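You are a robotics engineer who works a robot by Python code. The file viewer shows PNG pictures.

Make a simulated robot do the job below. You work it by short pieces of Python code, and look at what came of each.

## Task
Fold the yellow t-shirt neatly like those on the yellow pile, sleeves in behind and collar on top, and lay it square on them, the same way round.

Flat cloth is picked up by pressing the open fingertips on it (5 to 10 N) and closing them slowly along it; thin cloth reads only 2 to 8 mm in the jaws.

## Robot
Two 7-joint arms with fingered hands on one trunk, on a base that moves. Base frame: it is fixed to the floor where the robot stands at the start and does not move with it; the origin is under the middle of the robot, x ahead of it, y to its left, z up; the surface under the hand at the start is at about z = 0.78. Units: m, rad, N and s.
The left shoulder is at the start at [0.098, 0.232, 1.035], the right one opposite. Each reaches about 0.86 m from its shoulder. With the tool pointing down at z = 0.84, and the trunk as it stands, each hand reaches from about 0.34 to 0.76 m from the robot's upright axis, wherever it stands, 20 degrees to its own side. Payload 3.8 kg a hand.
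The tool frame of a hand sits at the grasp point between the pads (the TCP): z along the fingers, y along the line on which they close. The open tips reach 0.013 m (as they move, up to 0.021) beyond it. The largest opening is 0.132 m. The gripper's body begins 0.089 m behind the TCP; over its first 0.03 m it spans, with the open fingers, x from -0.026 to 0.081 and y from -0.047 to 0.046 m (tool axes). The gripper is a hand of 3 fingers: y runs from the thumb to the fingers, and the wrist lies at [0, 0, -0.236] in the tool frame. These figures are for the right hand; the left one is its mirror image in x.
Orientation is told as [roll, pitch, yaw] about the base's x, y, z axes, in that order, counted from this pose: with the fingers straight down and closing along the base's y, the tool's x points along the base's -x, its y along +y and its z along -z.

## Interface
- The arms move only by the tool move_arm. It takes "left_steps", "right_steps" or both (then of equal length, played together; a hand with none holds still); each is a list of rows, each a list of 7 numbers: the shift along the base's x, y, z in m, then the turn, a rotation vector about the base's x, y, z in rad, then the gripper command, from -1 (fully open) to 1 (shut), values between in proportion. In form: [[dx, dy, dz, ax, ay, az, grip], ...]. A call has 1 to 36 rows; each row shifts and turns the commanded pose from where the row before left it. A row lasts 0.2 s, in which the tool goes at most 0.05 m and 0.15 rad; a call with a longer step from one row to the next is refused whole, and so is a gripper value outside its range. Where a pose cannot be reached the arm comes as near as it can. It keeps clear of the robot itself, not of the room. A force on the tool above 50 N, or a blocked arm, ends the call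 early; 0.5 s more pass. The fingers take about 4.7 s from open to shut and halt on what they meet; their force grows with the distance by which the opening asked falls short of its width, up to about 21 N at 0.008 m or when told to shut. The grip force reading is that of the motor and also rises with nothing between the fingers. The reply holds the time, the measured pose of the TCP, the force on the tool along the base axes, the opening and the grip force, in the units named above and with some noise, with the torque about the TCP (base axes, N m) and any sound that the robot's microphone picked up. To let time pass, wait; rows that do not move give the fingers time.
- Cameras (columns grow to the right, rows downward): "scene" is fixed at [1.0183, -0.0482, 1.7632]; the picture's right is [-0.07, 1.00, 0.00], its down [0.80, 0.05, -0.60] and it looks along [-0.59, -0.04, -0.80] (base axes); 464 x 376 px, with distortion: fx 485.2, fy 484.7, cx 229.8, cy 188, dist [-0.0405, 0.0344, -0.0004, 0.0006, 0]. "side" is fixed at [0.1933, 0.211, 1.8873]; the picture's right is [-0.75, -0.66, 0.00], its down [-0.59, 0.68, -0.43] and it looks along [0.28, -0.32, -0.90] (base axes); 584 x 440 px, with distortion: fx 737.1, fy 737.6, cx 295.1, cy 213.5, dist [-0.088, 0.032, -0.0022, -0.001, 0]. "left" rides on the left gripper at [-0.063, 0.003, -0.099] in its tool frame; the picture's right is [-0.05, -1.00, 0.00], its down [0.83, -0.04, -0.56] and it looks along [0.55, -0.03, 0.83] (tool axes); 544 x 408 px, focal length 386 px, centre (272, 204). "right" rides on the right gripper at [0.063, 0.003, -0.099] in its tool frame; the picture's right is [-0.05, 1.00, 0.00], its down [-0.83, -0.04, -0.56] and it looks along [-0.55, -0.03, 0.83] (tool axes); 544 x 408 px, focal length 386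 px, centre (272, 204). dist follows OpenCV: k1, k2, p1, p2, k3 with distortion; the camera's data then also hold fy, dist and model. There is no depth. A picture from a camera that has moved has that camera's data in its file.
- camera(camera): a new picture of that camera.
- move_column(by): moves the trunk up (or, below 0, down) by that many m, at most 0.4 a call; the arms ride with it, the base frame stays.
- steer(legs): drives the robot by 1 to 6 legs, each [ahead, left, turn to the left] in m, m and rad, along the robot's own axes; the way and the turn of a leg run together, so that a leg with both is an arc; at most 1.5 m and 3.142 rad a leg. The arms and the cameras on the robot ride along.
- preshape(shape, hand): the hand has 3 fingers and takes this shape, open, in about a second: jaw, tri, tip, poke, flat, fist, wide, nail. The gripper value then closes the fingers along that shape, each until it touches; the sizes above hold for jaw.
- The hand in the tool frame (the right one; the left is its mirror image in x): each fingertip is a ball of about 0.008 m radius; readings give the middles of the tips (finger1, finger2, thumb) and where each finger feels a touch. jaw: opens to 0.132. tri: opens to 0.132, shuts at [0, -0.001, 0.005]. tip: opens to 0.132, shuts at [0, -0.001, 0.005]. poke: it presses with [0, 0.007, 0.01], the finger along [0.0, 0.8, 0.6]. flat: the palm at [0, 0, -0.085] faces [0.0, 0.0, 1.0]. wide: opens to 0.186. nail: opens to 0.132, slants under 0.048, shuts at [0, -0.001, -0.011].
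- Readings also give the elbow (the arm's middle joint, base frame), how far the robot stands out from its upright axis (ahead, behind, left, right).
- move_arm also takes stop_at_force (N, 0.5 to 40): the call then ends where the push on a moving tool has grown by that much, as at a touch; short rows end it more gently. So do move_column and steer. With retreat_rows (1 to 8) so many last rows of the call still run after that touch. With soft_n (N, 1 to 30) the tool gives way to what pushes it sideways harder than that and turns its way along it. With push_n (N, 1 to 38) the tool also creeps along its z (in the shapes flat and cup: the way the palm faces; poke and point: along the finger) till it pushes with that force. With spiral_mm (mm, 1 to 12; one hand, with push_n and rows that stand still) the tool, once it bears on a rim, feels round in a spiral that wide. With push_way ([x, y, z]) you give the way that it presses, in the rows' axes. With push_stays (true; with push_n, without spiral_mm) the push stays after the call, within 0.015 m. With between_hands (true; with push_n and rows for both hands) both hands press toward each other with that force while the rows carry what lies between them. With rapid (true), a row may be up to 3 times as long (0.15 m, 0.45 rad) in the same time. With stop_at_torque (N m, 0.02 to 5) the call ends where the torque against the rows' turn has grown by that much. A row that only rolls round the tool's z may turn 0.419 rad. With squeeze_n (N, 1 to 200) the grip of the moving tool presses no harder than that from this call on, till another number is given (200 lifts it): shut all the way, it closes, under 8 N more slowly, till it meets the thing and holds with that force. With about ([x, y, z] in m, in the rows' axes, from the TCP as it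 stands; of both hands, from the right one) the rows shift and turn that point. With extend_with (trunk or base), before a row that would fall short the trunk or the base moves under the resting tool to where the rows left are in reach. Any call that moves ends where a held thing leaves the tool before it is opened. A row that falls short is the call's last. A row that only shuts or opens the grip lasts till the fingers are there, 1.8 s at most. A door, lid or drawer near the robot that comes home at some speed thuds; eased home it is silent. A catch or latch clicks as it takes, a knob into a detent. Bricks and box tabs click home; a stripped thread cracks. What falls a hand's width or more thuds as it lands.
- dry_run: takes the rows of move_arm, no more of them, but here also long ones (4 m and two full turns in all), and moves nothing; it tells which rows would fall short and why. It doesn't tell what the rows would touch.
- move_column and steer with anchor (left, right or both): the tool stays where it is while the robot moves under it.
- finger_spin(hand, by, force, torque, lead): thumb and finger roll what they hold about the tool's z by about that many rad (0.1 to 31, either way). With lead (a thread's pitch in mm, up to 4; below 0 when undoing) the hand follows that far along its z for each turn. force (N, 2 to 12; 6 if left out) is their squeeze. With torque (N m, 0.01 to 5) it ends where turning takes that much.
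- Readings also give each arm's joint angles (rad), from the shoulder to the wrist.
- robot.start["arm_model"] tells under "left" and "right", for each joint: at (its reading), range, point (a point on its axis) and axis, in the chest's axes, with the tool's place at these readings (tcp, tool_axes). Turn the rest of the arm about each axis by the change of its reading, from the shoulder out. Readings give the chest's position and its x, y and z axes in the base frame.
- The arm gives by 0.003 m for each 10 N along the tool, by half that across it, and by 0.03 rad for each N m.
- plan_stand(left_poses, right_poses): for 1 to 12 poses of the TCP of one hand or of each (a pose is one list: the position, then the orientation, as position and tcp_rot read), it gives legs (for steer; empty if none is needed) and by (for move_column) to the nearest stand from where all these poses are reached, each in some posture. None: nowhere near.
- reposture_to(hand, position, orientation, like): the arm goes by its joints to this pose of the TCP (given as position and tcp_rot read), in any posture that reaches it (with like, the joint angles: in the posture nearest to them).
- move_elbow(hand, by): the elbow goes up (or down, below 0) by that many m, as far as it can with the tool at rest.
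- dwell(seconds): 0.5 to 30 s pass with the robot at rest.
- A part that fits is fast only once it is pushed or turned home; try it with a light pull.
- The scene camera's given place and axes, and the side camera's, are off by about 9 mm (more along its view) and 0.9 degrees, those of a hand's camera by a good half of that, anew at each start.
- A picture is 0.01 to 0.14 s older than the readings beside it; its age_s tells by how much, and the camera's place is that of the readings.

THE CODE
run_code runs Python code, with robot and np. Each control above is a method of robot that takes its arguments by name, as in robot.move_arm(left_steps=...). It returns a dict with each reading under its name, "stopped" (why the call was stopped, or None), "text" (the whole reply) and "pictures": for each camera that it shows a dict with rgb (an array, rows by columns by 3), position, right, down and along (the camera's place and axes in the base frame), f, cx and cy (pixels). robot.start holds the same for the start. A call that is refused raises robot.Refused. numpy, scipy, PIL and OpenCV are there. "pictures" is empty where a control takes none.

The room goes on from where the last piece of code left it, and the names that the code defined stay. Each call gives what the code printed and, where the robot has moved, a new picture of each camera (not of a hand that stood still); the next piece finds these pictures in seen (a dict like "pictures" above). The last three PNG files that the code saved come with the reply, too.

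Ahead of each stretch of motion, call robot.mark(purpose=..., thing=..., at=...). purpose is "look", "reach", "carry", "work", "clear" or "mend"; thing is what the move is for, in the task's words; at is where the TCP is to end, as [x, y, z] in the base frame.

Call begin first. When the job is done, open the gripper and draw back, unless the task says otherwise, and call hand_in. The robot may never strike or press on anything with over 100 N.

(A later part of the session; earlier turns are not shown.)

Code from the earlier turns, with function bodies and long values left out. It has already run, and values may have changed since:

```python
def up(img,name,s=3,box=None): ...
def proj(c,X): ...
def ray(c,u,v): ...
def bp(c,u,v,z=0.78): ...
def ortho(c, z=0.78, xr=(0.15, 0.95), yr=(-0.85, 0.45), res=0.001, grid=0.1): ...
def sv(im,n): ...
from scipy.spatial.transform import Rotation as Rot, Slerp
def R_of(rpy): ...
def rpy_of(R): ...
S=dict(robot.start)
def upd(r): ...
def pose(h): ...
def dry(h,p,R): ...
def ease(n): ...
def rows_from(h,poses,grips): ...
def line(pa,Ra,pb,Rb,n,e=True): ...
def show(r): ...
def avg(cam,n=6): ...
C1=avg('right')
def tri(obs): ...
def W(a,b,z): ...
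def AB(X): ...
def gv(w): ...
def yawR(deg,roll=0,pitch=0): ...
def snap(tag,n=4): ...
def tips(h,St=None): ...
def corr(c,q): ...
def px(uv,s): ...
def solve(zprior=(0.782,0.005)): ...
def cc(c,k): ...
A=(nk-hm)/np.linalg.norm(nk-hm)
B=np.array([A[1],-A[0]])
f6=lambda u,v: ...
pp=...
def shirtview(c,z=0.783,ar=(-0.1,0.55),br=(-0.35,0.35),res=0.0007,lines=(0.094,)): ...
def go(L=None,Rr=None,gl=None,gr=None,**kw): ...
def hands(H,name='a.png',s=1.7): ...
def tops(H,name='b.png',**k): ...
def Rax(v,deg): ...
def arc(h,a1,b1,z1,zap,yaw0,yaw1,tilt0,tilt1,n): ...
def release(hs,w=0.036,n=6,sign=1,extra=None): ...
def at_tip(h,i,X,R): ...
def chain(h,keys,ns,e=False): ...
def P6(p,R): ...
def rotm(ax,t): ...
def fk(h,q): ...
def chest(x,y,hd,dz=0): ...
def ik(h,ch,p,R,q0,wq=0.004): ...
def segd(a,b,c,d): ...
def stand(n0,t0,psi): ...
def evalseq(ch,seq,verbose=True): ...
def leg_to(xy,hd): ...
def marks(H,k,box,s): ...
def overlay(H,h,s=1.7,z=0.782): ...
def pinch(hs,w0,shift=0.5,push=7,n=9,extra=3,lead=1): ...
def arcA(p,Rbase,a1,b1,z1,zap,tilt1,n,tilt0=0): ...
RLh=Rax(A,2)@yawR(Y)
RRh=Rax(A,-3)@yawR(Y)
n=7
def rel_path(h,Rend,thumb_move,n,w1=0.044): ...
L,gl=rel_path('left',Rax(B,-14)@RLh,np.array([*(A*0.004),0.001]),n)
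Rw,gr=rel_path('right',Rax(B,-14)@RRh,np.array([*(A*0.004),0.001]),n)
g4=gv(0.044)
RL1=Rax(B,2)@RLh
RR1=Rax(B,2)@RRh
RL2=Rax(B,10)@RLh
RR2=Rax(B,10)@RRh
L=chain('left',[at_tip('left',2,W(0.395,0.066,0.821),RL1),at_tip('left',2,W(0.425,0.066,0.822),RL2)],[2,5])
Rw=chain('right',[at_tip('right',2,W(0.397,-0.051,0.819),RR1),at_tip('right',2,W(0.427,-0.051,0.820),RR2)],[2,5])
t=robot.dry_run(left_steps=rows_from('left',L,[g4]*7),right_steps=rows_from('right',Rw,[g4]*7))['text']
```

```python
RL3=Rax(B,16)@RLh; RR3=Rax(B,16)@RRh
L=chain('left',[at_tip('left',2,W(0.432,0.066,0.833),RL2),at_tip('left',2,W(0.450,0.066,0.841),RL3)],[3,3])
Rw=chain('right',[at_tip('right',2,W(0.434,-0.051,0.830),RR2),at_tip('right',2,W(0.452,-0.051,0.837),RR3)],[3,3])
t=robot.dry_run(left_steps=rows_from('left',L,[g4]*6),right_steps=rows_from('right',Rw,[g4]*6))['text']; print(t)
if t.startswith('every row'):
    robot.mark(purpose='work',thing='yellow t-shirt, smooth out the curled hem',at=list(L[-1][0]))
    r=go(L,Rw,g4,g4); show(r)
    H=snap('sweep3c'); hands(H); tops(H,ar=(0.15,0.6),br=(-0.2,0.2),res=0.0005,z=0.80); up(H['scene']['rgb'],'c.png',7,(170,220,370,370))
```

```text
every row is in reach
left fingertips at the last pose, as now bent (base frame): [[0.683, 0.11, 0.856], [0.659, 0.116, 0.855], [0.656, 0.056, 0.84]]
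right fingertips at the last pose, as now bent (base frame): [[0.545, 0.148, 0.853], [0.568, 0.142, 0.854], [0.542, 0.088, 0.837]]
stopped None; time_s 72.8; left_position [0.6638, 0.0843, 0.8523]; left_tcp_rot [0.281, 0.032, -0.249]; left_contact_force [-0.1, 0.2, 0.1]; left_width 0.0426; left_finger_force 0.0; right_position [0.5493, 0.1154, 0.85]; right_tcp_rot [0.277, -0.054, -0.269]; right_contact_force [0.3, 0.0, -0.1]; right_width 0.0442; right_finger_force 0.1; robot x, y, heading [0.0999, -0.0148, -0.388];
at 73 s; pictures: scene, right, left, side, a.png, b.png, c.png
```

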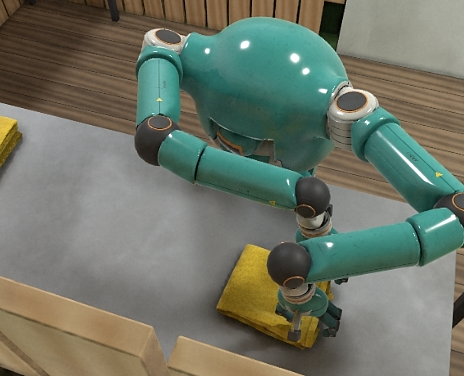

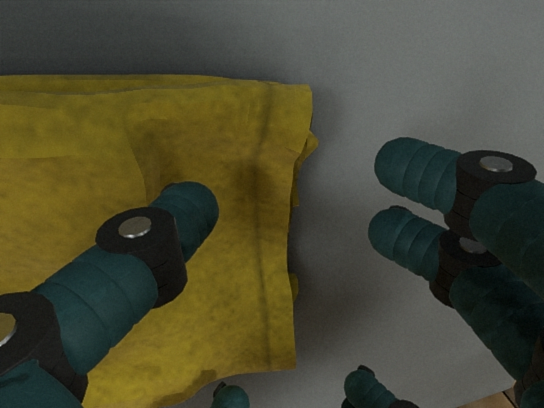

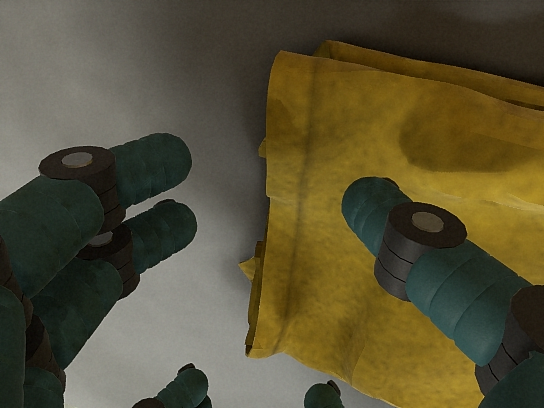

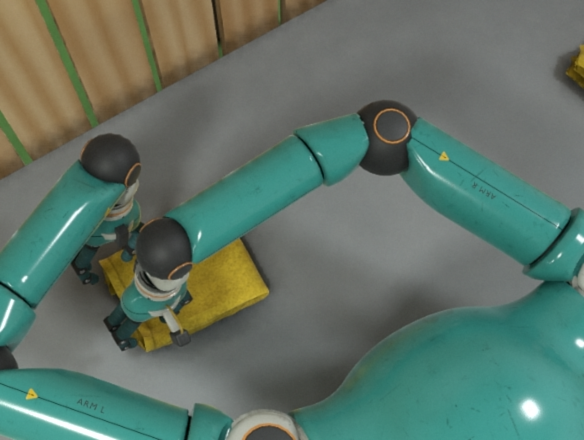

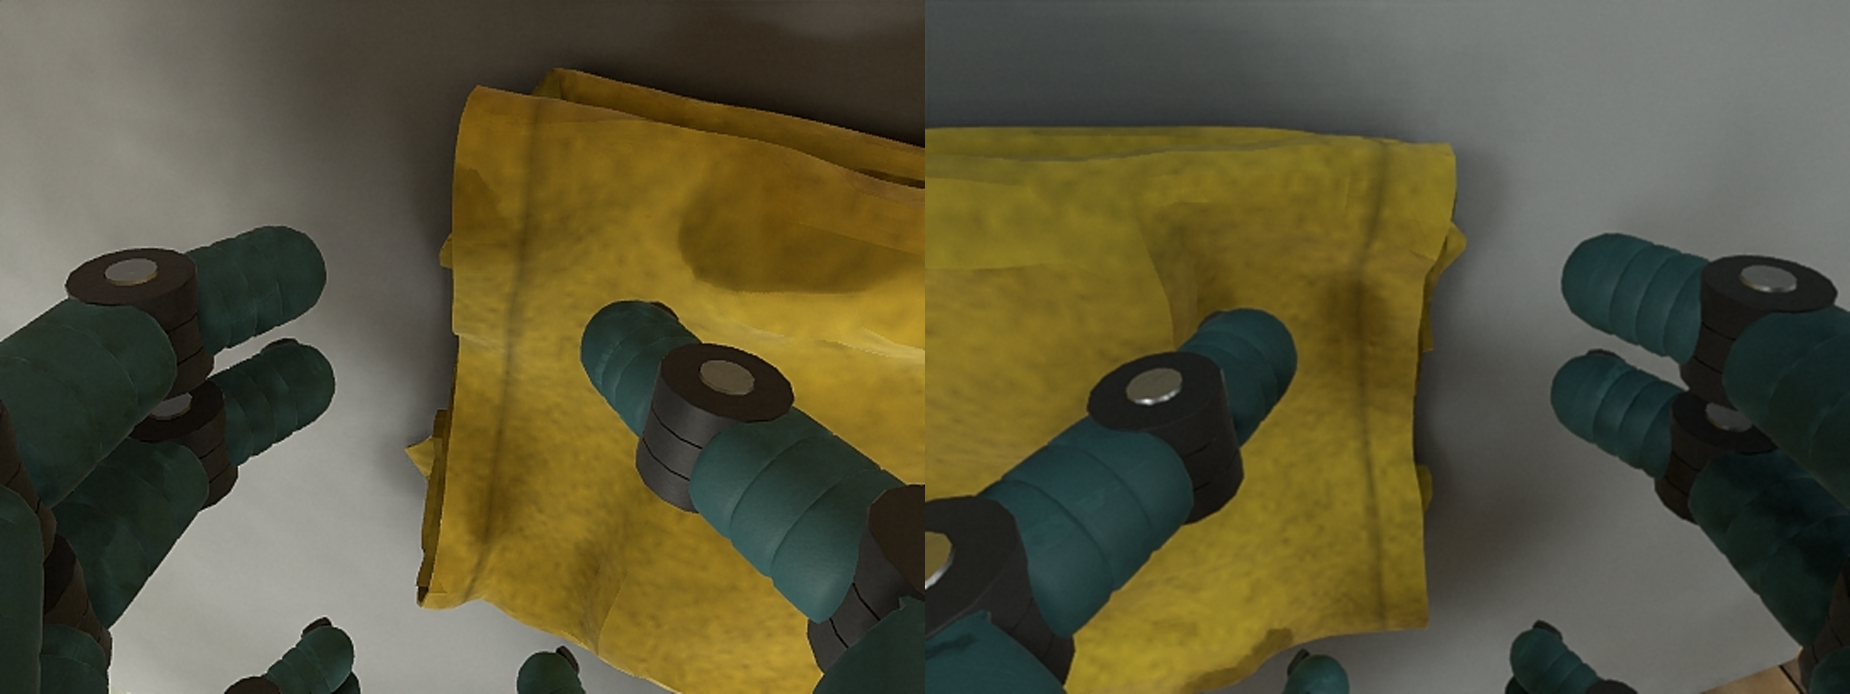

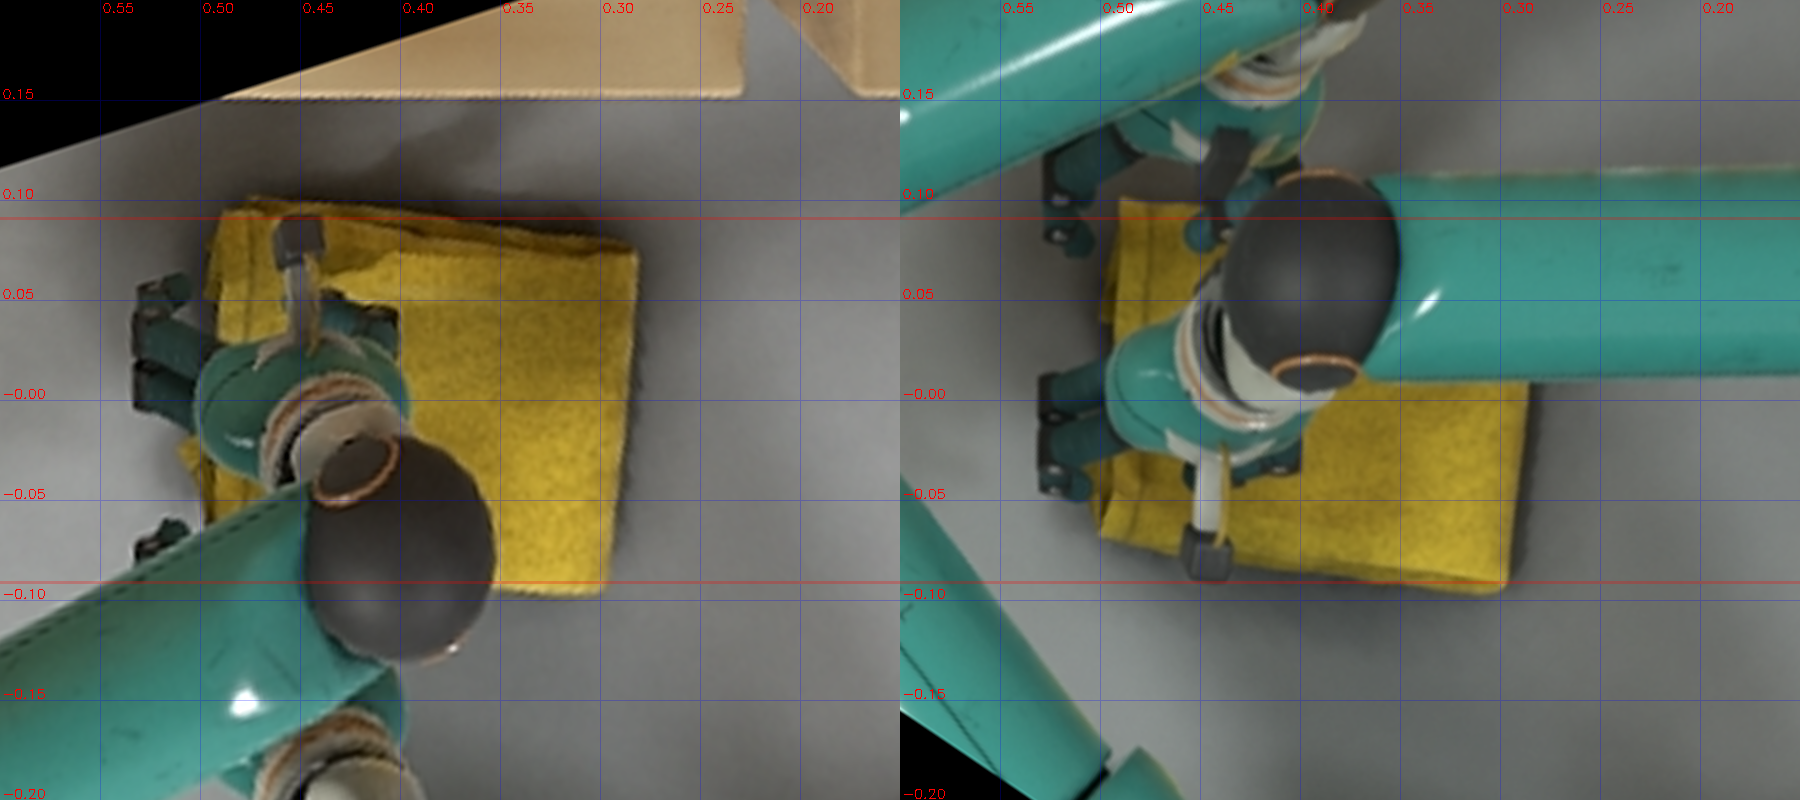

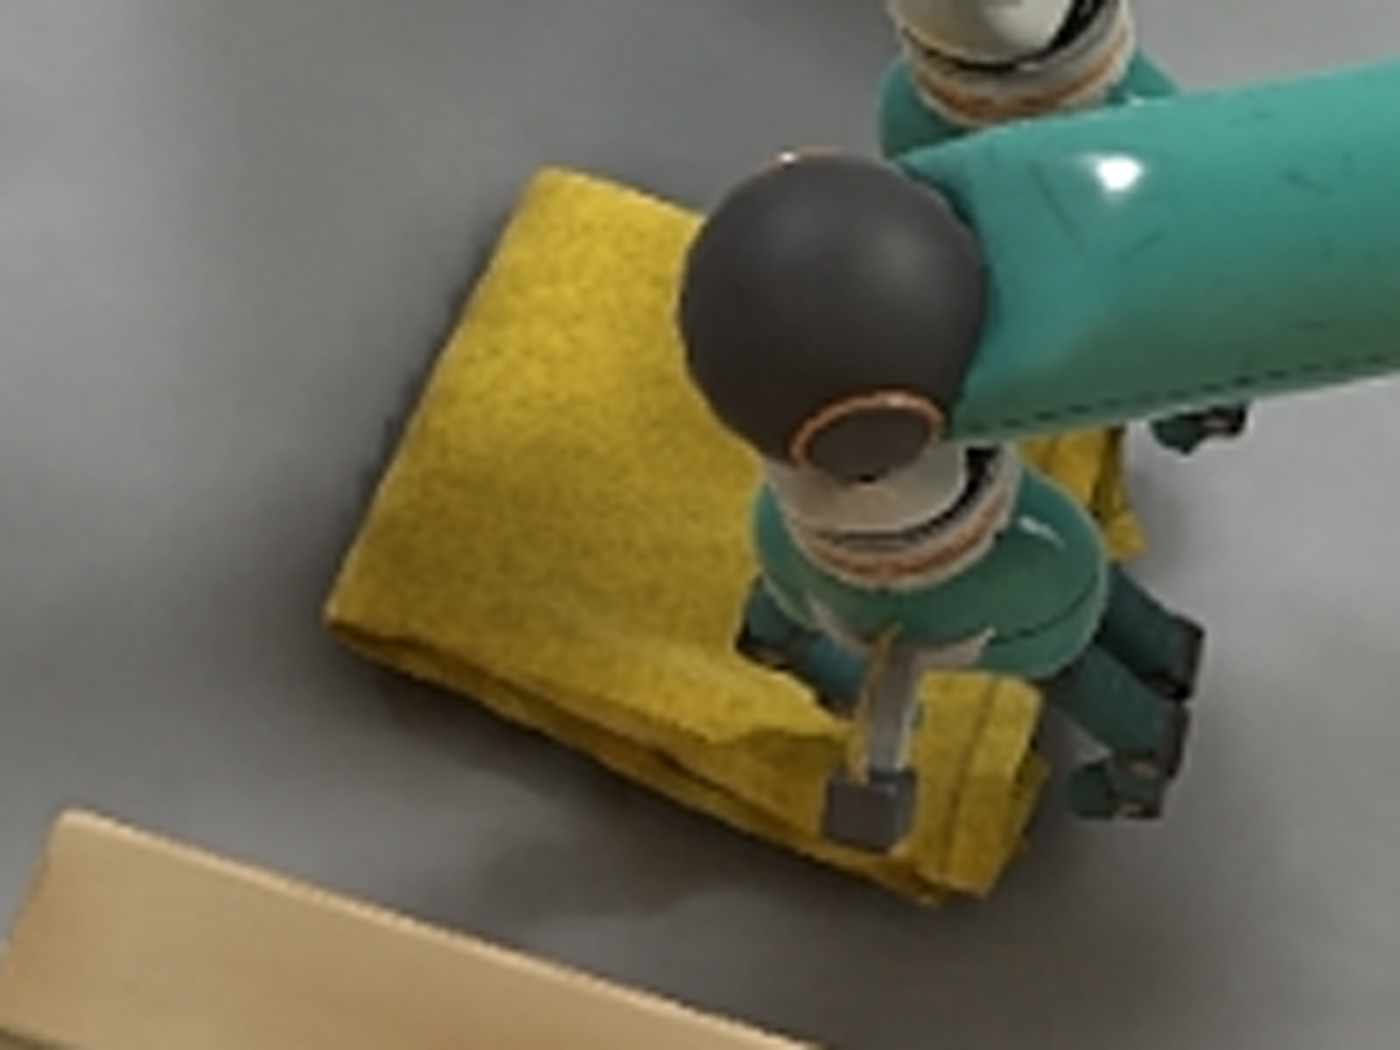

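```python
h2=np.radians(-14.6-6.5); B2=np.array([np.cos(h2),np.sin(h2)]); A2=np.array([-B2[1],B2[0]]); O2=W(0.289,-0.007,0)[:2]
def W2(a,b,z): return np.array([*(O2+a*A2+b*B2),z])
def AB2(X): d=np.array(X)[:2]-O2; return np.array([d@A2,d@B2])
RLp=Rax(B2,9)@Rax(A2,2)@yawR(np.degrees(h2)); RRp=Rax(B2,9)@Rax(A2,-3)@yawR(np.degrees(h2))
pl,Rl=pose('left'); pr,Rr=pose('right')
L=chain('left',[(W2(0.15,0.059,0.866),Rax(B2,4)@RLp),(W2(0.04,0.058,0.866),RLp),(W2(0.013,0.058,0.852),RLp)],[3,5,3])
Rw=chain('right',[(W2(0.15,-0.057,0.866),Rax(B2,4)@RRp),(W2(0.04,-0.057,0.866),RRp),(W2(0.013,-0.057,0.852),RRp)],[3,5,3])
t=robot.dry_run(left_steps=rows_from('left',L,[g4]*11),right_steps=rows_from('right',Rw,[g4]*11))['text']; print(t)
if t.startswith('every row'):
    robot.mark(purpose='reach',thing='yellow t-shirt, folded edge',at=list(L[-1][0]))
    r=go(L,Rw,g4,g4); show(r)
    H=snap('hover4'); sv(np.hstack([overlay(H,'left',z=0.80),overlay(H,'right',z=0.80)]),'a.png'); tops(H,ar=(0.15,0.6),br=(-0.2,0.2),res=0.0005,z=0.80); up(H['scene']['rgb'],'c.png',7,(170,220,370,370))
```

```text
every row is in reach
left fingertips at the last pose, as now bent (base frame): [[0.624, -0.067, 0.852], [0.601, -0.059, 0.851], [0.591, -0.119, 0.843]]
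right fingertips at the last pose, as now bent (base frame): [[0.495, -0.016, 0.851], [0.517, -0.025, 0.852], [0.484, -0.077, 0.843]]
stopped None; time_s 75.5; left_position [0.602, -0.0903, 0.8522]; left_tcp_rot [0.158, 0.033, -0.366]; left_contact_force [0.3, 0.2, 0.3]; left_width 0.0426; left_finger_force 0.0; right_position [0.4951, -0.0485, 0.8511]; right_tcp_rot [0.16, -0.045, -0.377]; right_contact_force [0.2, -0.1, -0.1]; right_width 0.0442; right_finger_force 0.1; robot x, y, heading [0.0999, -0.0148, -0.388];
at 75 s; pictures: scene, right, left, side, a.png, b.png, c.png
```

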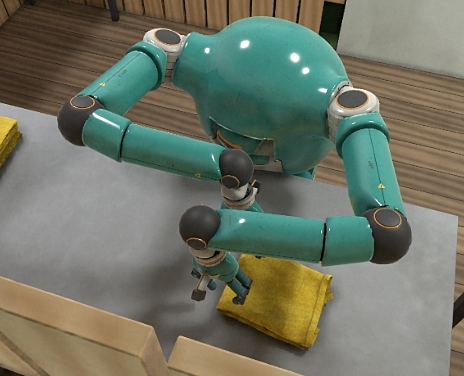

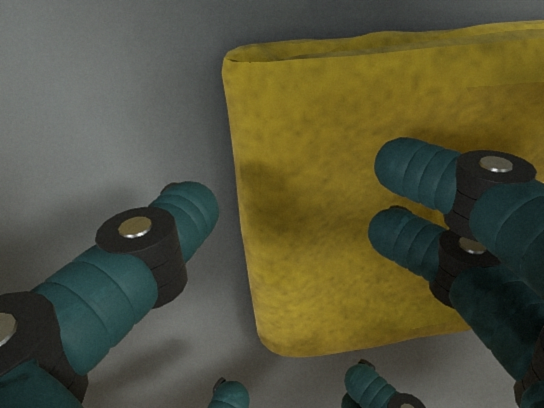

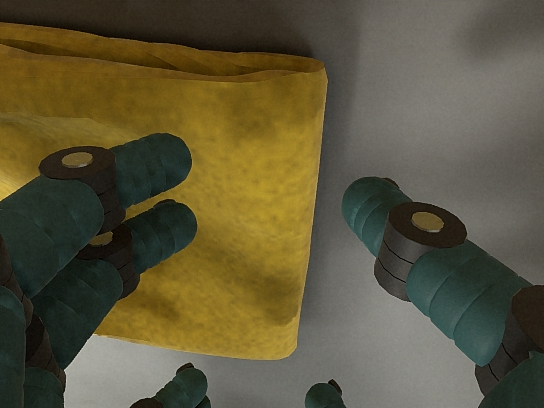

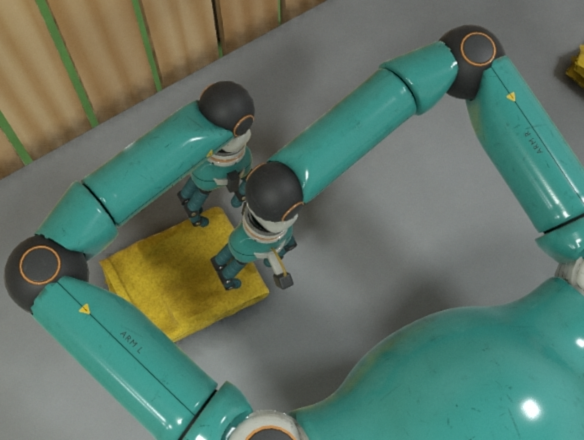

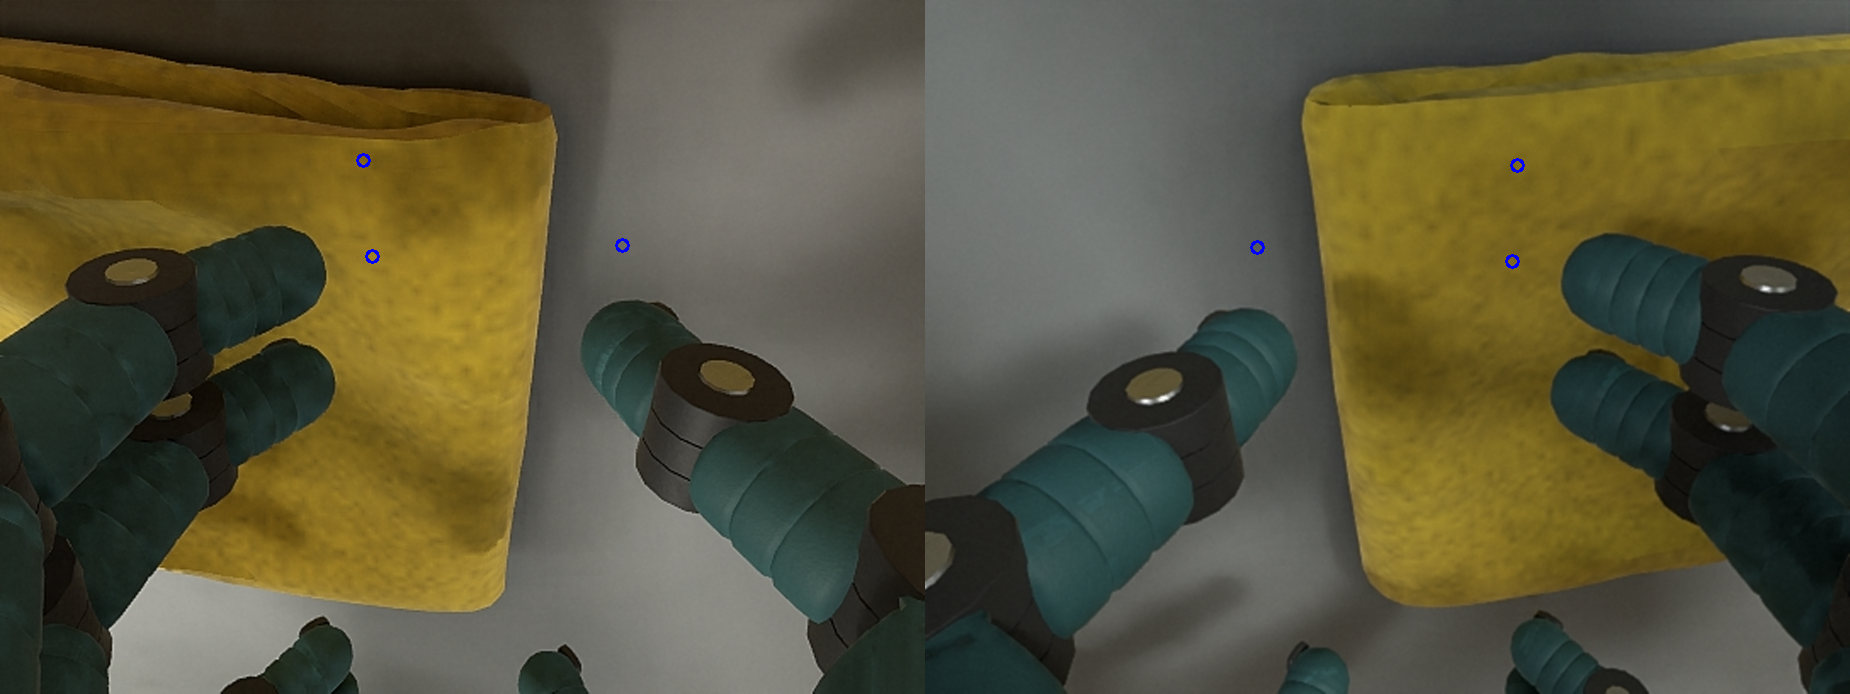

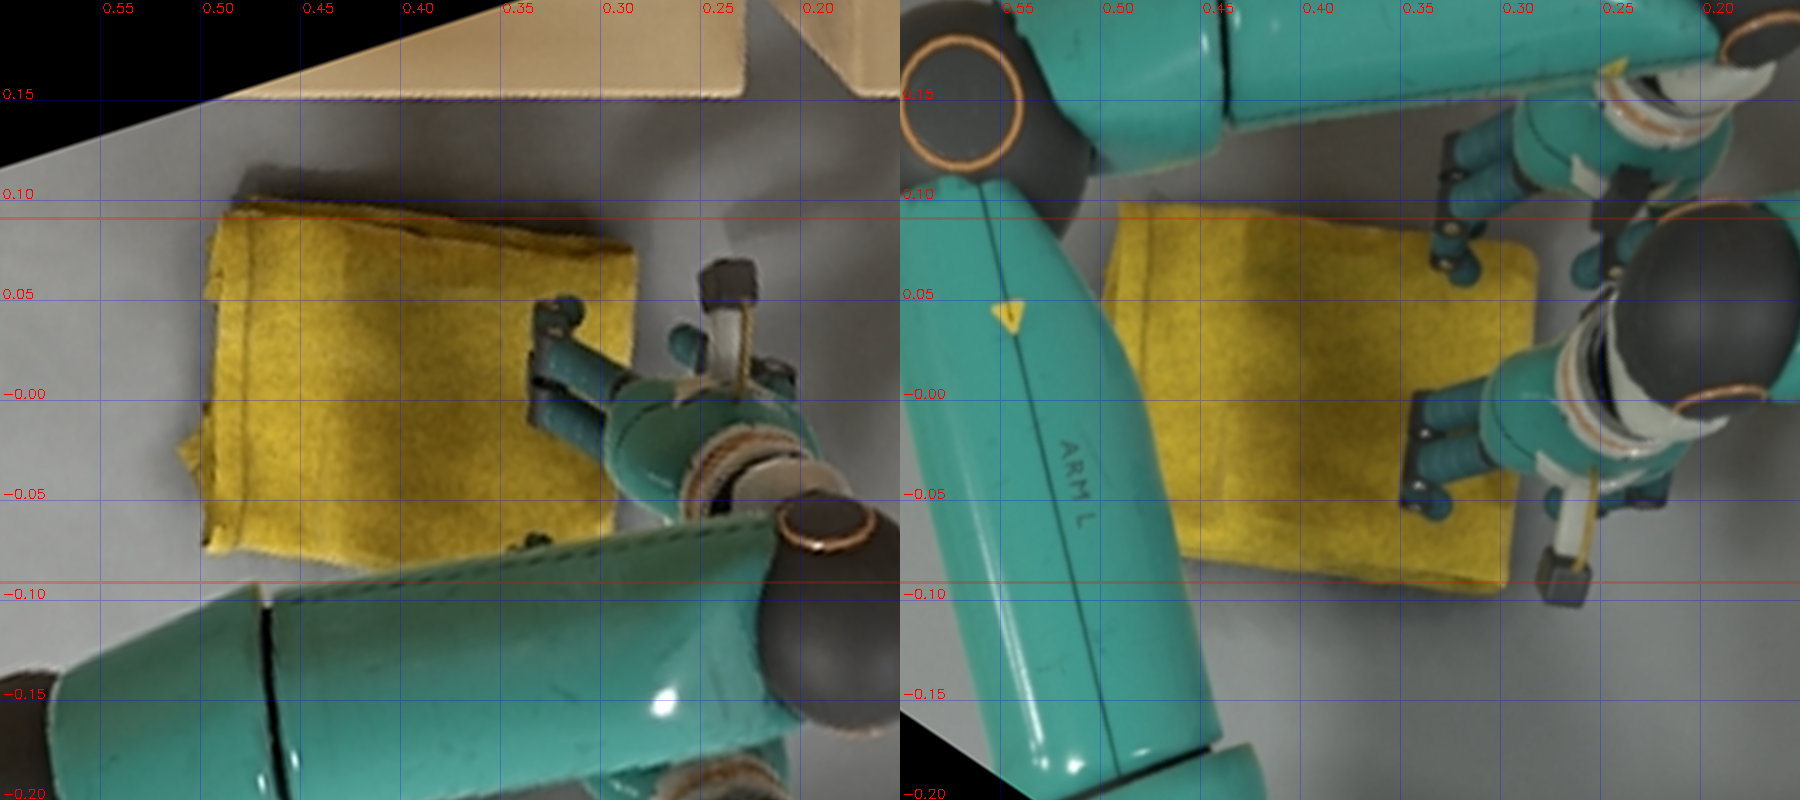

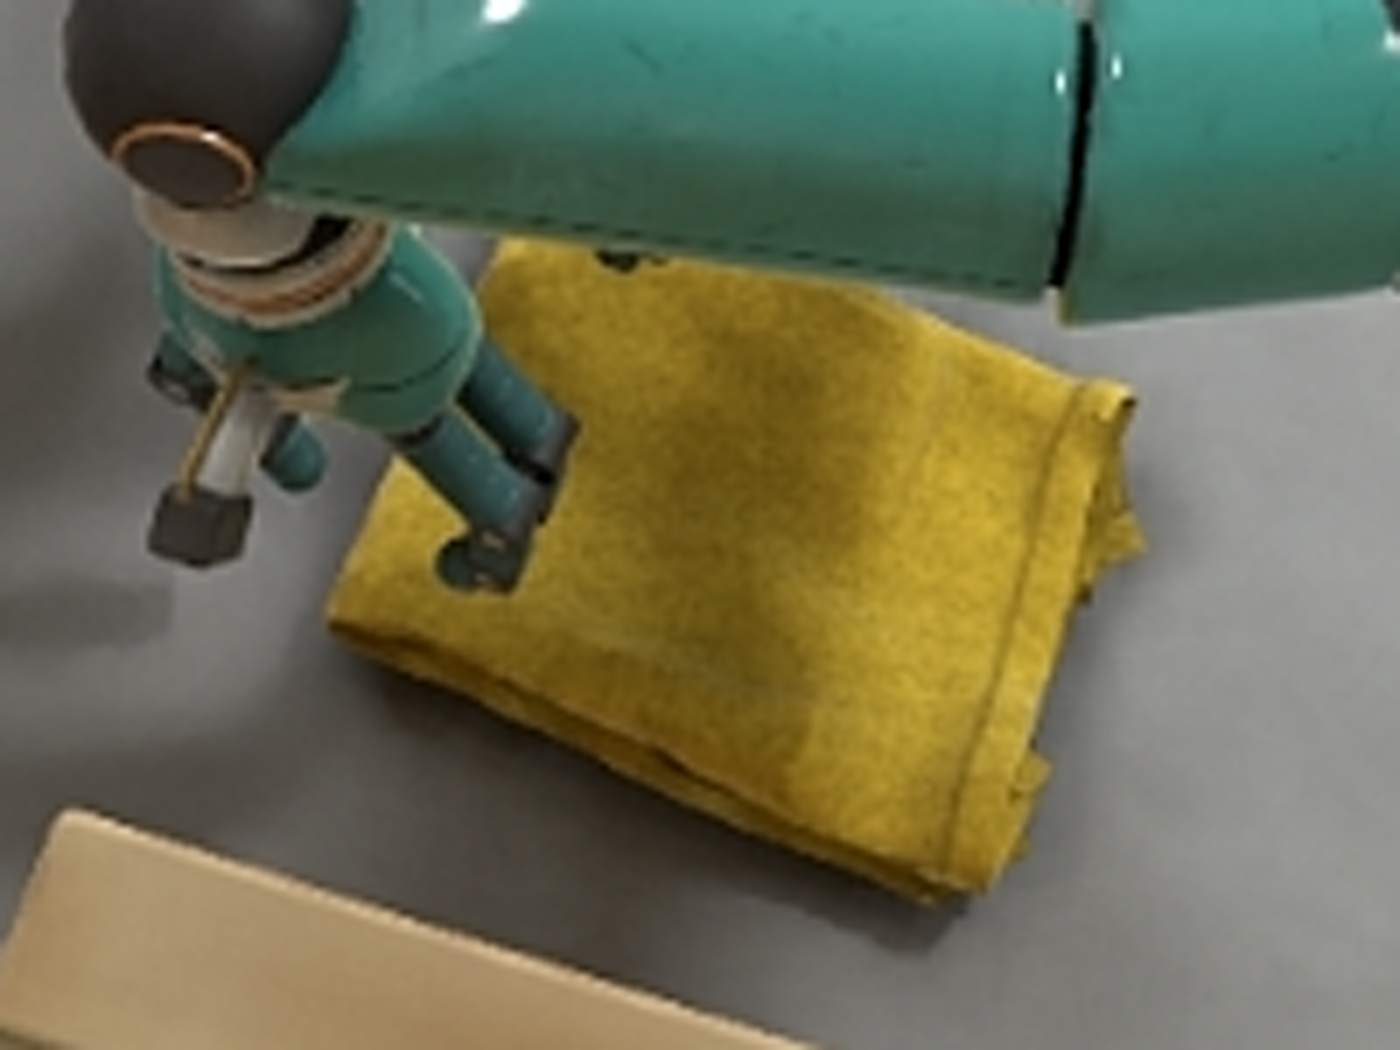

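```python
cl=cc(H['left'],'left'); cr=cc(H['right'],'right')
for o in([(cl,(325,66)),(cr,(266,346))],[(cl,(293,353)),(cr,(224,60))]):
    X,e=tri(o); print(AB2(X).round(4),X[2].round(4),e)
for z in(0.795,0.80,0.805):
    print(z,[AB2(bp(cl,*uv,z=z)).round(3) for uv in[(327,80),(314,215),(297,340)]],[AB2(bp(cr,*uv,z=z)).round(3) for uv in[(222,70),(240,220),(257,330)]])
c=cc(C1,'right'); ZP=0.823
X={k:bp(c,*uv,z=ZP) for k,uv in pp.items()}
dl=(X['shl']-X['fl'])[:2]; dr=(X['shr']-X['fr'])[:2]; print('side headings',np.degrees(np.arctan2(dl[1],dl[0])),np.degrees(np.arctan2(dr[1],dr[0])))
for k1,k2 in(('nl','nr'),('shl','shr'),('fl','fr')):
    d=(X[k1]-X[k2])[:2]; print(k1,np.degrees(np.arctan2(d[1],d[0]))-90)
hp=np.radians(-8.8); U=np.array([np.cos(hp),np.sin(hp)]); V=np.array([-U[1],U[0]])
OP=(X['ml']+X['mr'])[:2]/2; OP=OP+U*((X['fm'][:2]-OP)@U)
def WP(u,v,z): return np.array([*(OP+u*U+v*V),z])
def UV(X_): d=np.array(X_)[:2]-OP; return np.array([d@U,d@V])
print('pile fold middle',OP,{k:UV(v).round(3) for k,v in X.items()})
print('table corner',UV(bp(c,85,285,z=0.779)))
Yp=np.degrees(hp)+90
def tiltP(t): return Rax(V,-t)@yawR(Yp)   # fingers point away from the robot
for back,dz in((0.45,0),(0.52,0),(0.58,0),(0.52,0.08)):
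    xy=OP-U*back; ch=chest(xy[0],xy[1],hp,dz); print(back,dz,xy,xy@B)
    S_save=dict(S); S['left_joint angles']=[2.3,1.0,-1.3,1.8,-1.2,1.6,1.2]; S['right_joint angles']=[2.3,1.0,-1.3,1.8,1.2,-1.6,-1.2]
    evalseq(ch,[(nm,(WP(u,0.0575,z),tiltP(t)),(WP(u,-0.0575,z),tiltP(t))) for nm,u,z,t in(('high',0.22,1.08,25),('touch',0.22,1.04,25),('mid',0.12,0.96,45),('end',0.02,0.85,65),('back',-0.03,0.86,65))])
    S.update(S_save)
```

```text
[0.0026 0.0838] 0.7976 [array([-1.4, -0.1]), array([-0.8,  0.1])]
[-0.0006 -0.0875] 0.8001 [array([2.4, 0.3]), array([ 4.3, -0.4])]
0.795 [array([0.001, 0.078]), array([-0.001,  0.015]), array([-0.001, -0.081])] [array([-0.003, -0.083]), array([-0.003, -0.014]), array([-0.001,  0.07 ])]
0.8 [array([0.001, 0.08 ]), array([-0.001,  0.019]), array([-0.001, -0.074])] [array([-0.003, -0.084]), array([-0.003, -0.017]), array([-0.001,  0.063])]
0.805 [array([0.001, 0.081]), array([-0.001,  0.023]), array([-0.001, -0.067])] [array([-0.003, -0.086]), array([-0.003, -0.021]), array([-0.001,  0.057])]
side headings -7.043695105066842 -9.512912999638294
nl -9.29211936641866
shl -10.086146499403355
fl -9.695599835208782
pile fold middle [ 0.10618869 -0.78339797] {'nl': array([0.229, 0.063]), 'nr': array([ 0.229, -0.042]), 'shl': array([0.209, 0.099]), 'shr': array([ 0.205, -0.088]), 'fl': array([0.007, 0.093]), 'fr': array([ 0.005, -0.086]), 'fm': array([-0.   ,  0.017]), 'ml': array([0.108, 0.092]), 'mr': array([ 0.106, -0.092])}
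table corner [-0.10107466 -0.12788847]
0.45 0 [-0.33851408 -0.71455434] -0.14769177363251484
  high       errL 0.000 errR 0.000 elbowL 1.04 elbowR 1.04 wrL 1.60 wrR -1.72 j7 0.85 -2.29 gap 0.115
  touch      errL 0.000 errR 0.000 elbowL 1.16 elbowR 1.16 wrL 1.54 wrR -1.67 j7 0.93 -2.22 gap 0.115
  mid        errL 0.000 errR 0.000 elbowL 2.08 elbowR 2.08 wrL 1.44 wrR -1.60 j7 1.67 -1.55 gap 0.115
  end        errL 0.001 errR 0.000 elbowL 2.48 elbowR 2.48 wrL 1.48 wrR -1.40 j7 2.97 -0.08 gap 0.114
  back       errL 0.027 errR 0.026 elbowL 2.48 elbowR 2.48 wrL 1.59 wrR -1.50 j7 2.97 -0.08 gap 0.051
0.52 0 [-0.40769007 -0.70384533] -0.21733547701903702
  high       errL 0.003 errR 0.003 elbowL 0.19 elbowR 0.19 wrL 1.55 wrR -1.58 j7 0.38 -2.76 gap 0.116
  touch      errL 0.000 errR 0.000 elbowL 0.56 elbowR 0.56 wrL 1.49 wrR -1.56 j7 0.58 -2.56 gap 0.115
  mid        errL 0.000 errR 0.000 elbowL 1.83 elbowR 1.83 wrL 1.28 wrR -1.43 j7 1.51 -1.70 gap 0.115
  end        errL 0.000 errR 0.000 elbowL 2.33 elbowR 2.33 wrL 1.63 wrR -1.72 j7 2.34 -0.99 gap 0.115
  back       errL 0.000 errR 0.000 elbowL 2.47 elbowR 2.47 wrL 1.77 wrR -1.88 j7 2.45 -0.88 gap 0.115
0.58 0 [-0.46698377 -0.69466618] -0.27703007992177026
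  high       errL 0.042 errR 0.042 elbowL 0.19 elbowR 0.19 wrL 1.41 wrR -1.41 j7 0.36 -2.78 gap 0.131
  touch      errL 0.032 errR 0.032 elbowL 0.19 elbowR 0.19 wrL 1.38 wrR -1.38 j7 0.37 -2.78 gap 0.127
  mid        errL 0.000 errR 0.000 elbowL 1.58 elbowR 1.58 wrL 1.18 wrR -1.16 j7 1.35 -1.78 gap 0.115
  end        errL 0.000 errR 0.000 elbowL 2.15 elbowR 2.15 wrL 1.45 wrR -1.44 j7 2.22 -0.90 gap 0.115
  back       errL 0.000 errR 0.000 elbowL 2.31 elbowR 2.31 wrL 1.59 wrR -1.57 j7 2.31 -0.81 gap 0.115
0.52 0.08 [-0.40769007 -0.70384533] -0.21733547701903702
  high       errL 0.000 errR 0.000 elbowL 0.74 elbowR 0.74 wrL 1.43 wrR -1.54 j7 0.69 -2.46 gap 0.115
  touch      errL 0.000 errR 0.000 elbowL 0.86 elbowR 0.86 wrL 1.37 wrR -1.50 j7 0.76 -2.39 gap 0.115
  mid        errL 0.000 errR 0.000 elbowL 1.87 elbowR 1.87 wrL 1.24 wrR -1.40 j7 1.64 -1.62 gap 0.115
  end        errL 0.000 errR 0.000 elbowL 2.22 elbowR 2.22 wrL 1.66 wrR -1.73 j7 2.43 -0.97 gap 0.115
  back       errL 0.000 errR 0.000 elbowL 2.36 elbowR 2.36 wrL 1.82 wrR -1.91 j7 2.52 -0.90 gap 0.115
at 75 s; pictures: none, as the robot has not moved
```

```python
BASE={'left':Rax(A2,2)@yawR(np.degrees(h2)),'right':Rax(A2,-3)@yawR(np.degrees(h2))}
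BB={'left':0.055,'right':-0.060}; ZT={'left':0.790,'right':0.7875}
def scoop(h,w,af=0.040,dz=0.015):
    d=w+0.016; th=np.degrees(np.arcsin(dz/d)); R=Rax(B2,th)@BASE[h]
    F=W2(af,BB[h],ZT[h]+dz)
    return (F-R@np.array([0,d/2,0.0045]),R)
pl,Rl=pose('left'); pr,Rr=pose('right')
L=line(pl,Rl,*scoop('left',0.044),7); Rw=line(pr,Rr,*scoop('right',0.044),7)
robot.mark(purpose='reach',thing='yellow t-shirt, folded edge',at=list(L[-1][0]))
r=go(L,Rw,g4,g4); show(r)
for h in('left','right'): print(h,[np.r_[AB2(t),t[2]].round(4) for t in tips(h)])
H=snap('down4'); hands(H); up(H['scene']['rgb'],'c.png',7,(170,220,370,370))
```

```text
stopped None; time_s 77.4; left_position [0.5989, -0.093, 0.8033]; left_tcp_rot [0.253, 0.03, -0.356]; left_contact_force [-0.6, -0.3, 4.0]; left_width 0.0426; left_finger_force 0.0; right_position [0.4905, -0.0506, 0.8007]; right_tcp_rot [0.249, -0.056, -0.382]; right_contact_force [0.6, -0.6, 2.9]; right_width 0.0442; right_finger_force 0.0; robot x, y, heading [0.0999, -0.0148, -0.388]; 
left [array([0.0394, 0.068 , 0.8063]), array([0.0383, 0.0437, 0.8051]), array([-0.019 ,  0.0555,  0.7915])]
right [array([ 0.0399, -0.0729,  0.8026]), array([ 0.0401, -0.0484,  0.8045]), array([-0.0195, -0.0601,  0.7891])]
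at 77 s; pictures: scene, right, left, side, a.png, c.png
```

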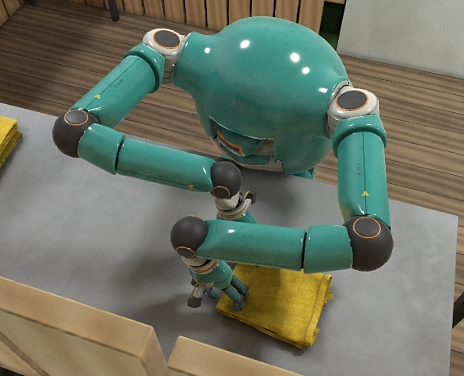

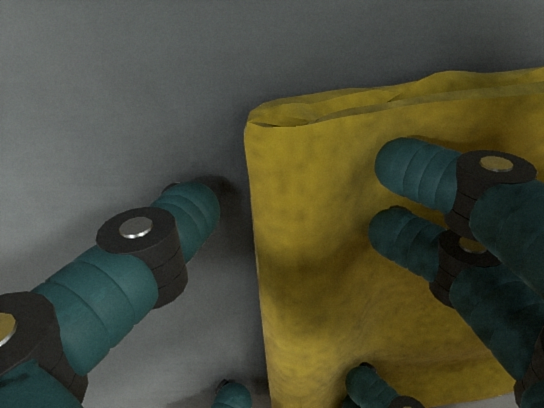

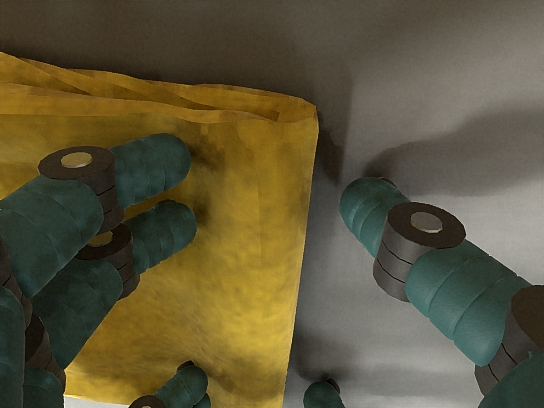

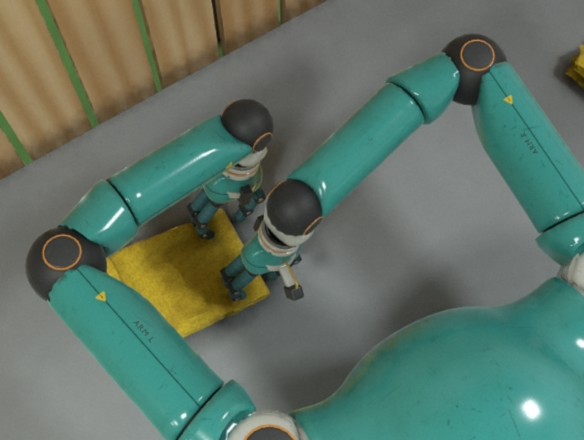

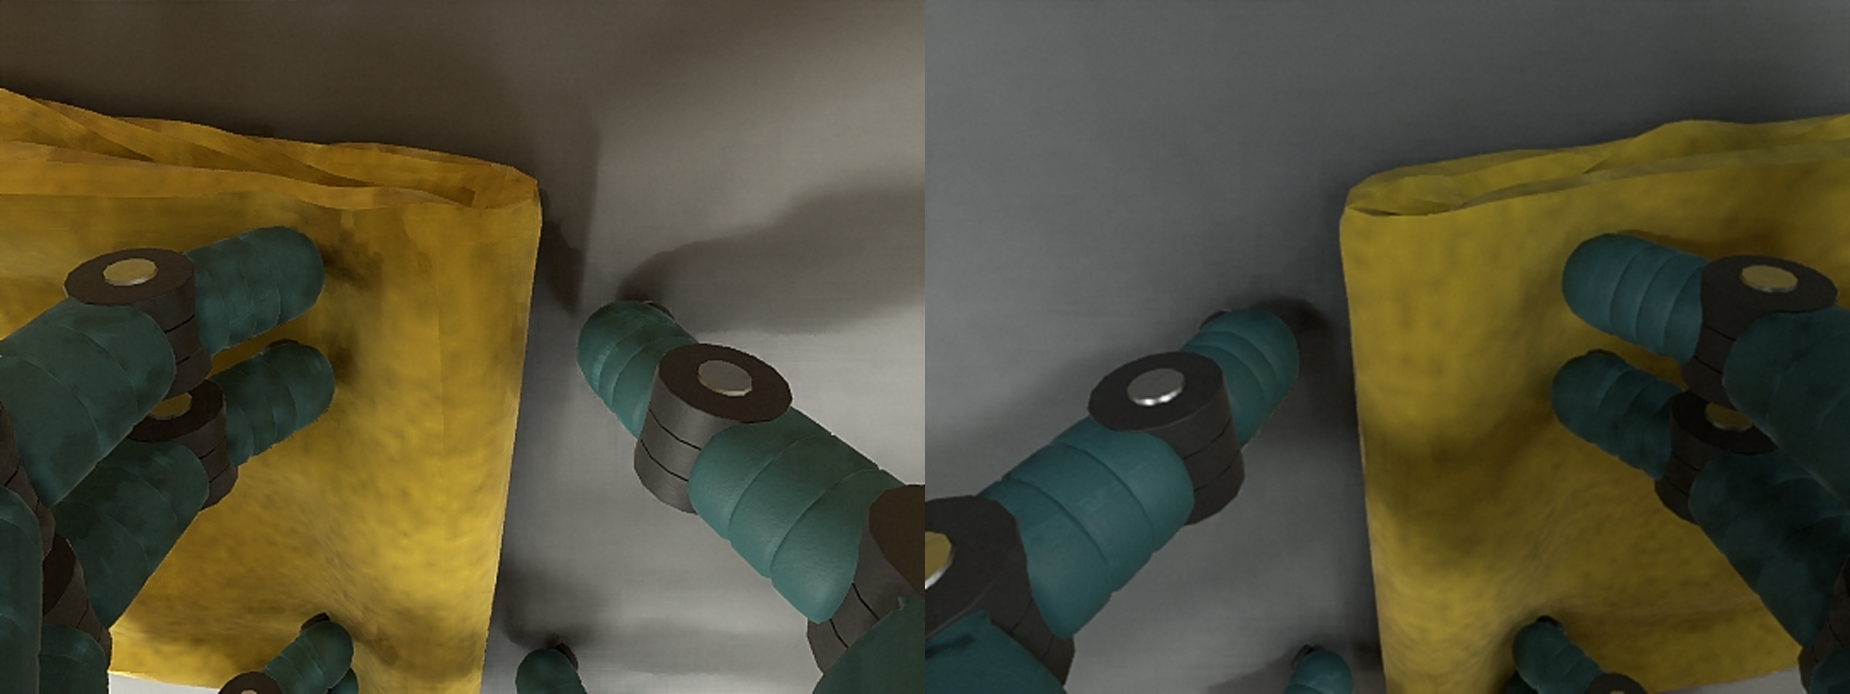

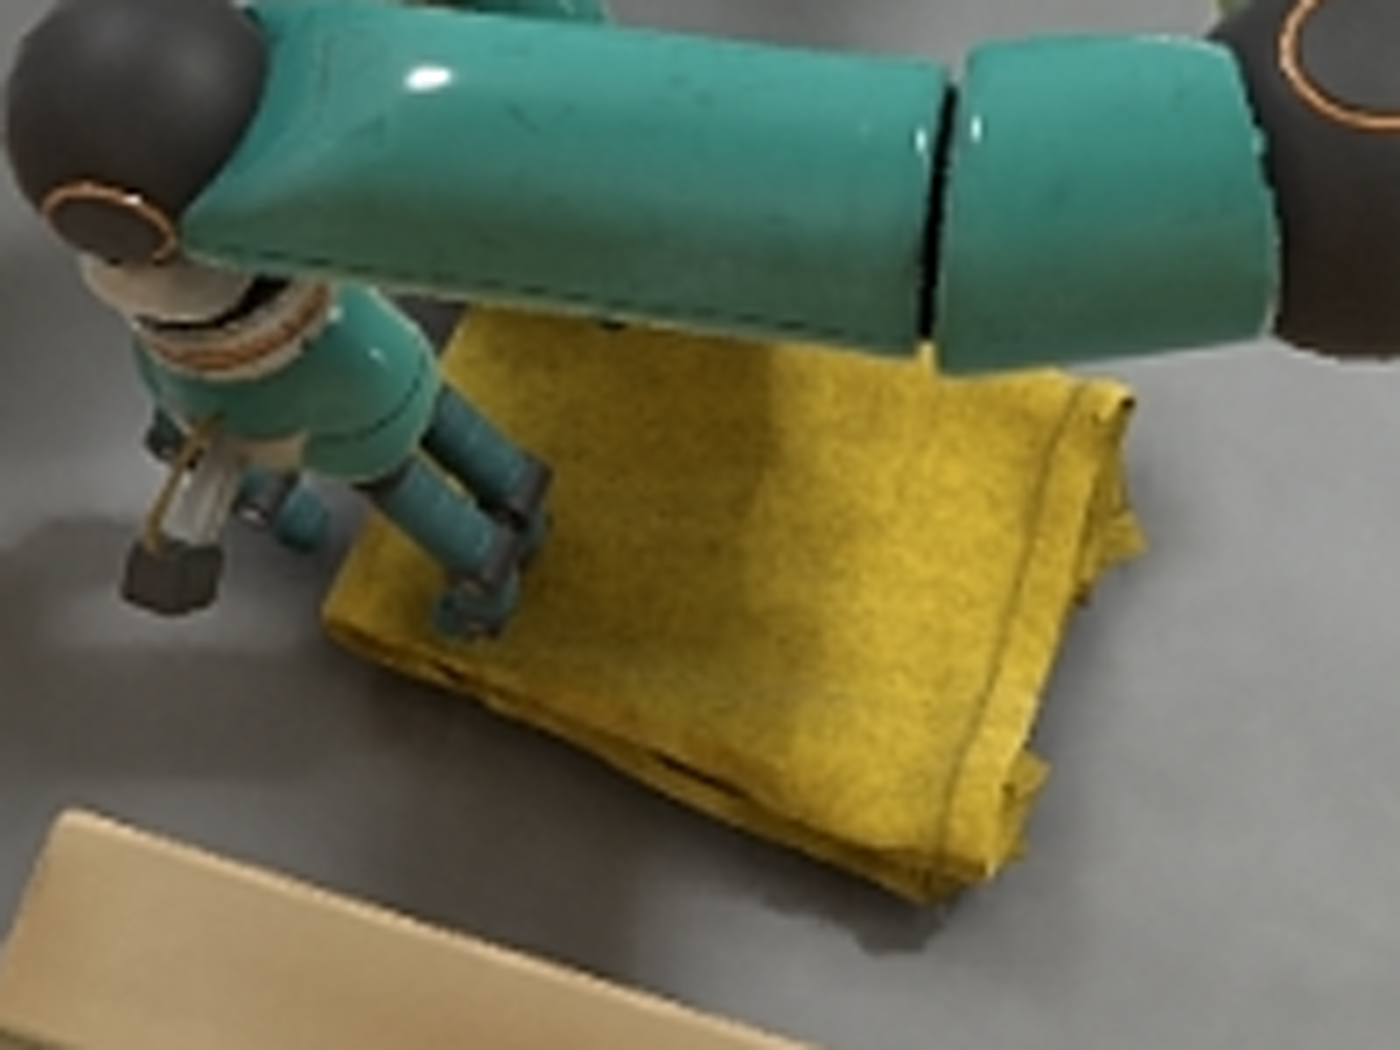

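```python
print(S['left_torque'],S['right_torque'],S['text'].count('touch'))
ZT={'left':0.7912,'right':0.7887}
ws=list(np.linspace(0.044,0.014,10)[1:])
L=[scoop('left',w,dz=0.0145) for w in ws]; Rw=[scoop('right',w,dz=0.0145) for w in ws]
gs=[gv(w) for w in ws]+[gv(0.008),1,1,1]
L+=[L[-1]]*4; Rw+=[Rw[-1]]*4
t=robot.dry_run(left_steps=rows_from('left',L,gs),right_steps=rows_from('right',Rw,gs))['text']; print(t)
if t.startswith('every row'):
    robot.mark(purpose='work',thing='yellow t-shirt, grip the folded edge',at=list(L[-1][0]))
    r=go(L,Rw,gs,gs); print(r['text'])
    for h in('left','right'): print(h,[np.r_[AB2(t),t[2]].round(4) for t in tips(h)])
    H=snap('grip4'); hands(H); up(H['scene']['rgb'],'c.png',7,(170,220,370,370))
```

```text
[-0.05, 0.05, -0.01] [-0.09, 0.11, 0.03] 2
every row is in reach
left fingertips at the last pose, as now bent (base frame): [[0.625, -0.056, 0.811], [0.603, -0.048, 0.81], [0.595, -0.101, 0.783]]
right fingertips at the last pose, as now bent (base frame): [[0.496, -0.006, 0.809], [0.519, -0.015, 0.81], [0.488, -0.061, 0.78]]
time_s: 80.5
left_position: [0.6039, -0.0784, 0.8017]
left_tcp_rot: [0.506, 0.035, -0.351]
left_contact_force: [-1.0, 0.0, 1.3]
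left_mean force: [-0.9, -0.27, 1.26]
left_torque: [0.0, -0.03, -0.02]
left_width: 0.0109
left_finger_force: 20.7
left_shape: jaw
left_fingertips: [[-0.0114, 0.012, 0.0047], [0.012, 0.0102, 0.0039], [-0.0001, -0.0095, 0.0015]]
left_joint angles: [2.231, 0.768, -1.66, 1.682, -1.454, 1.782, -0.188]
left_elbow: [0.5909, 0.0992, 1.089]
right_position: [0.4965, -0.0377, 0.7997]
right_tcp_rot: [0.504, -0.047, -0.394]
right_contact_force: [1.2, -0.2, 0.8]
right_mean force: [1.13, -0.4, 1.23]
right_torque: [-0.02, 0.03, 0.02]
right_width: 0.0115
right_finger_force: 20.8
right_shape: jaw
right_fingertips: [[0.0121, 0.011, 0.004], [-0.0127, 0.0109, 0.0033], [-0.0003, -0.0098, 0.0027]]
right_joint angles: [2.11, 0.681, -1.454, 2.073, 1.358, -0.955, 0.356]
right_elbow: [0.382, -0.4291, 1.0499]
left joints allow a turn about the tool's z of: [2.793, -3.142]
right joints allow a turn about the tool's z of: [3.142, -3.316]
trunk travel left (down, up): [-0.324, 0.158]
robot x, y, heading: [0.0999, -0.0148, -0.388]
stands out: [0.58, 0.28, 0.36, 0.34]
chest position: [0.1461, -0.0357, 1.0243]
chest axes: [[0.7929, -0.3258, -0.5149], [0.3801, 0.9249, 0.0001], [0.4762, -0.1958, 0.8572]]
left [array([0.0375, 0.0662, 0.803 ]), array([0.0352, 0.0429, 0.8037]), array([0.017 , 0.055 , 0.7958])]
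right [array([ 0.0358, -0.0717,  0.8009]), array([ 0.0347, -0.047 ,  0.8027]), array([ 0.0166, -0.0594,  0.7926])]
at 81 s; pictures: scene, right, left, side, a.png, c.png
```

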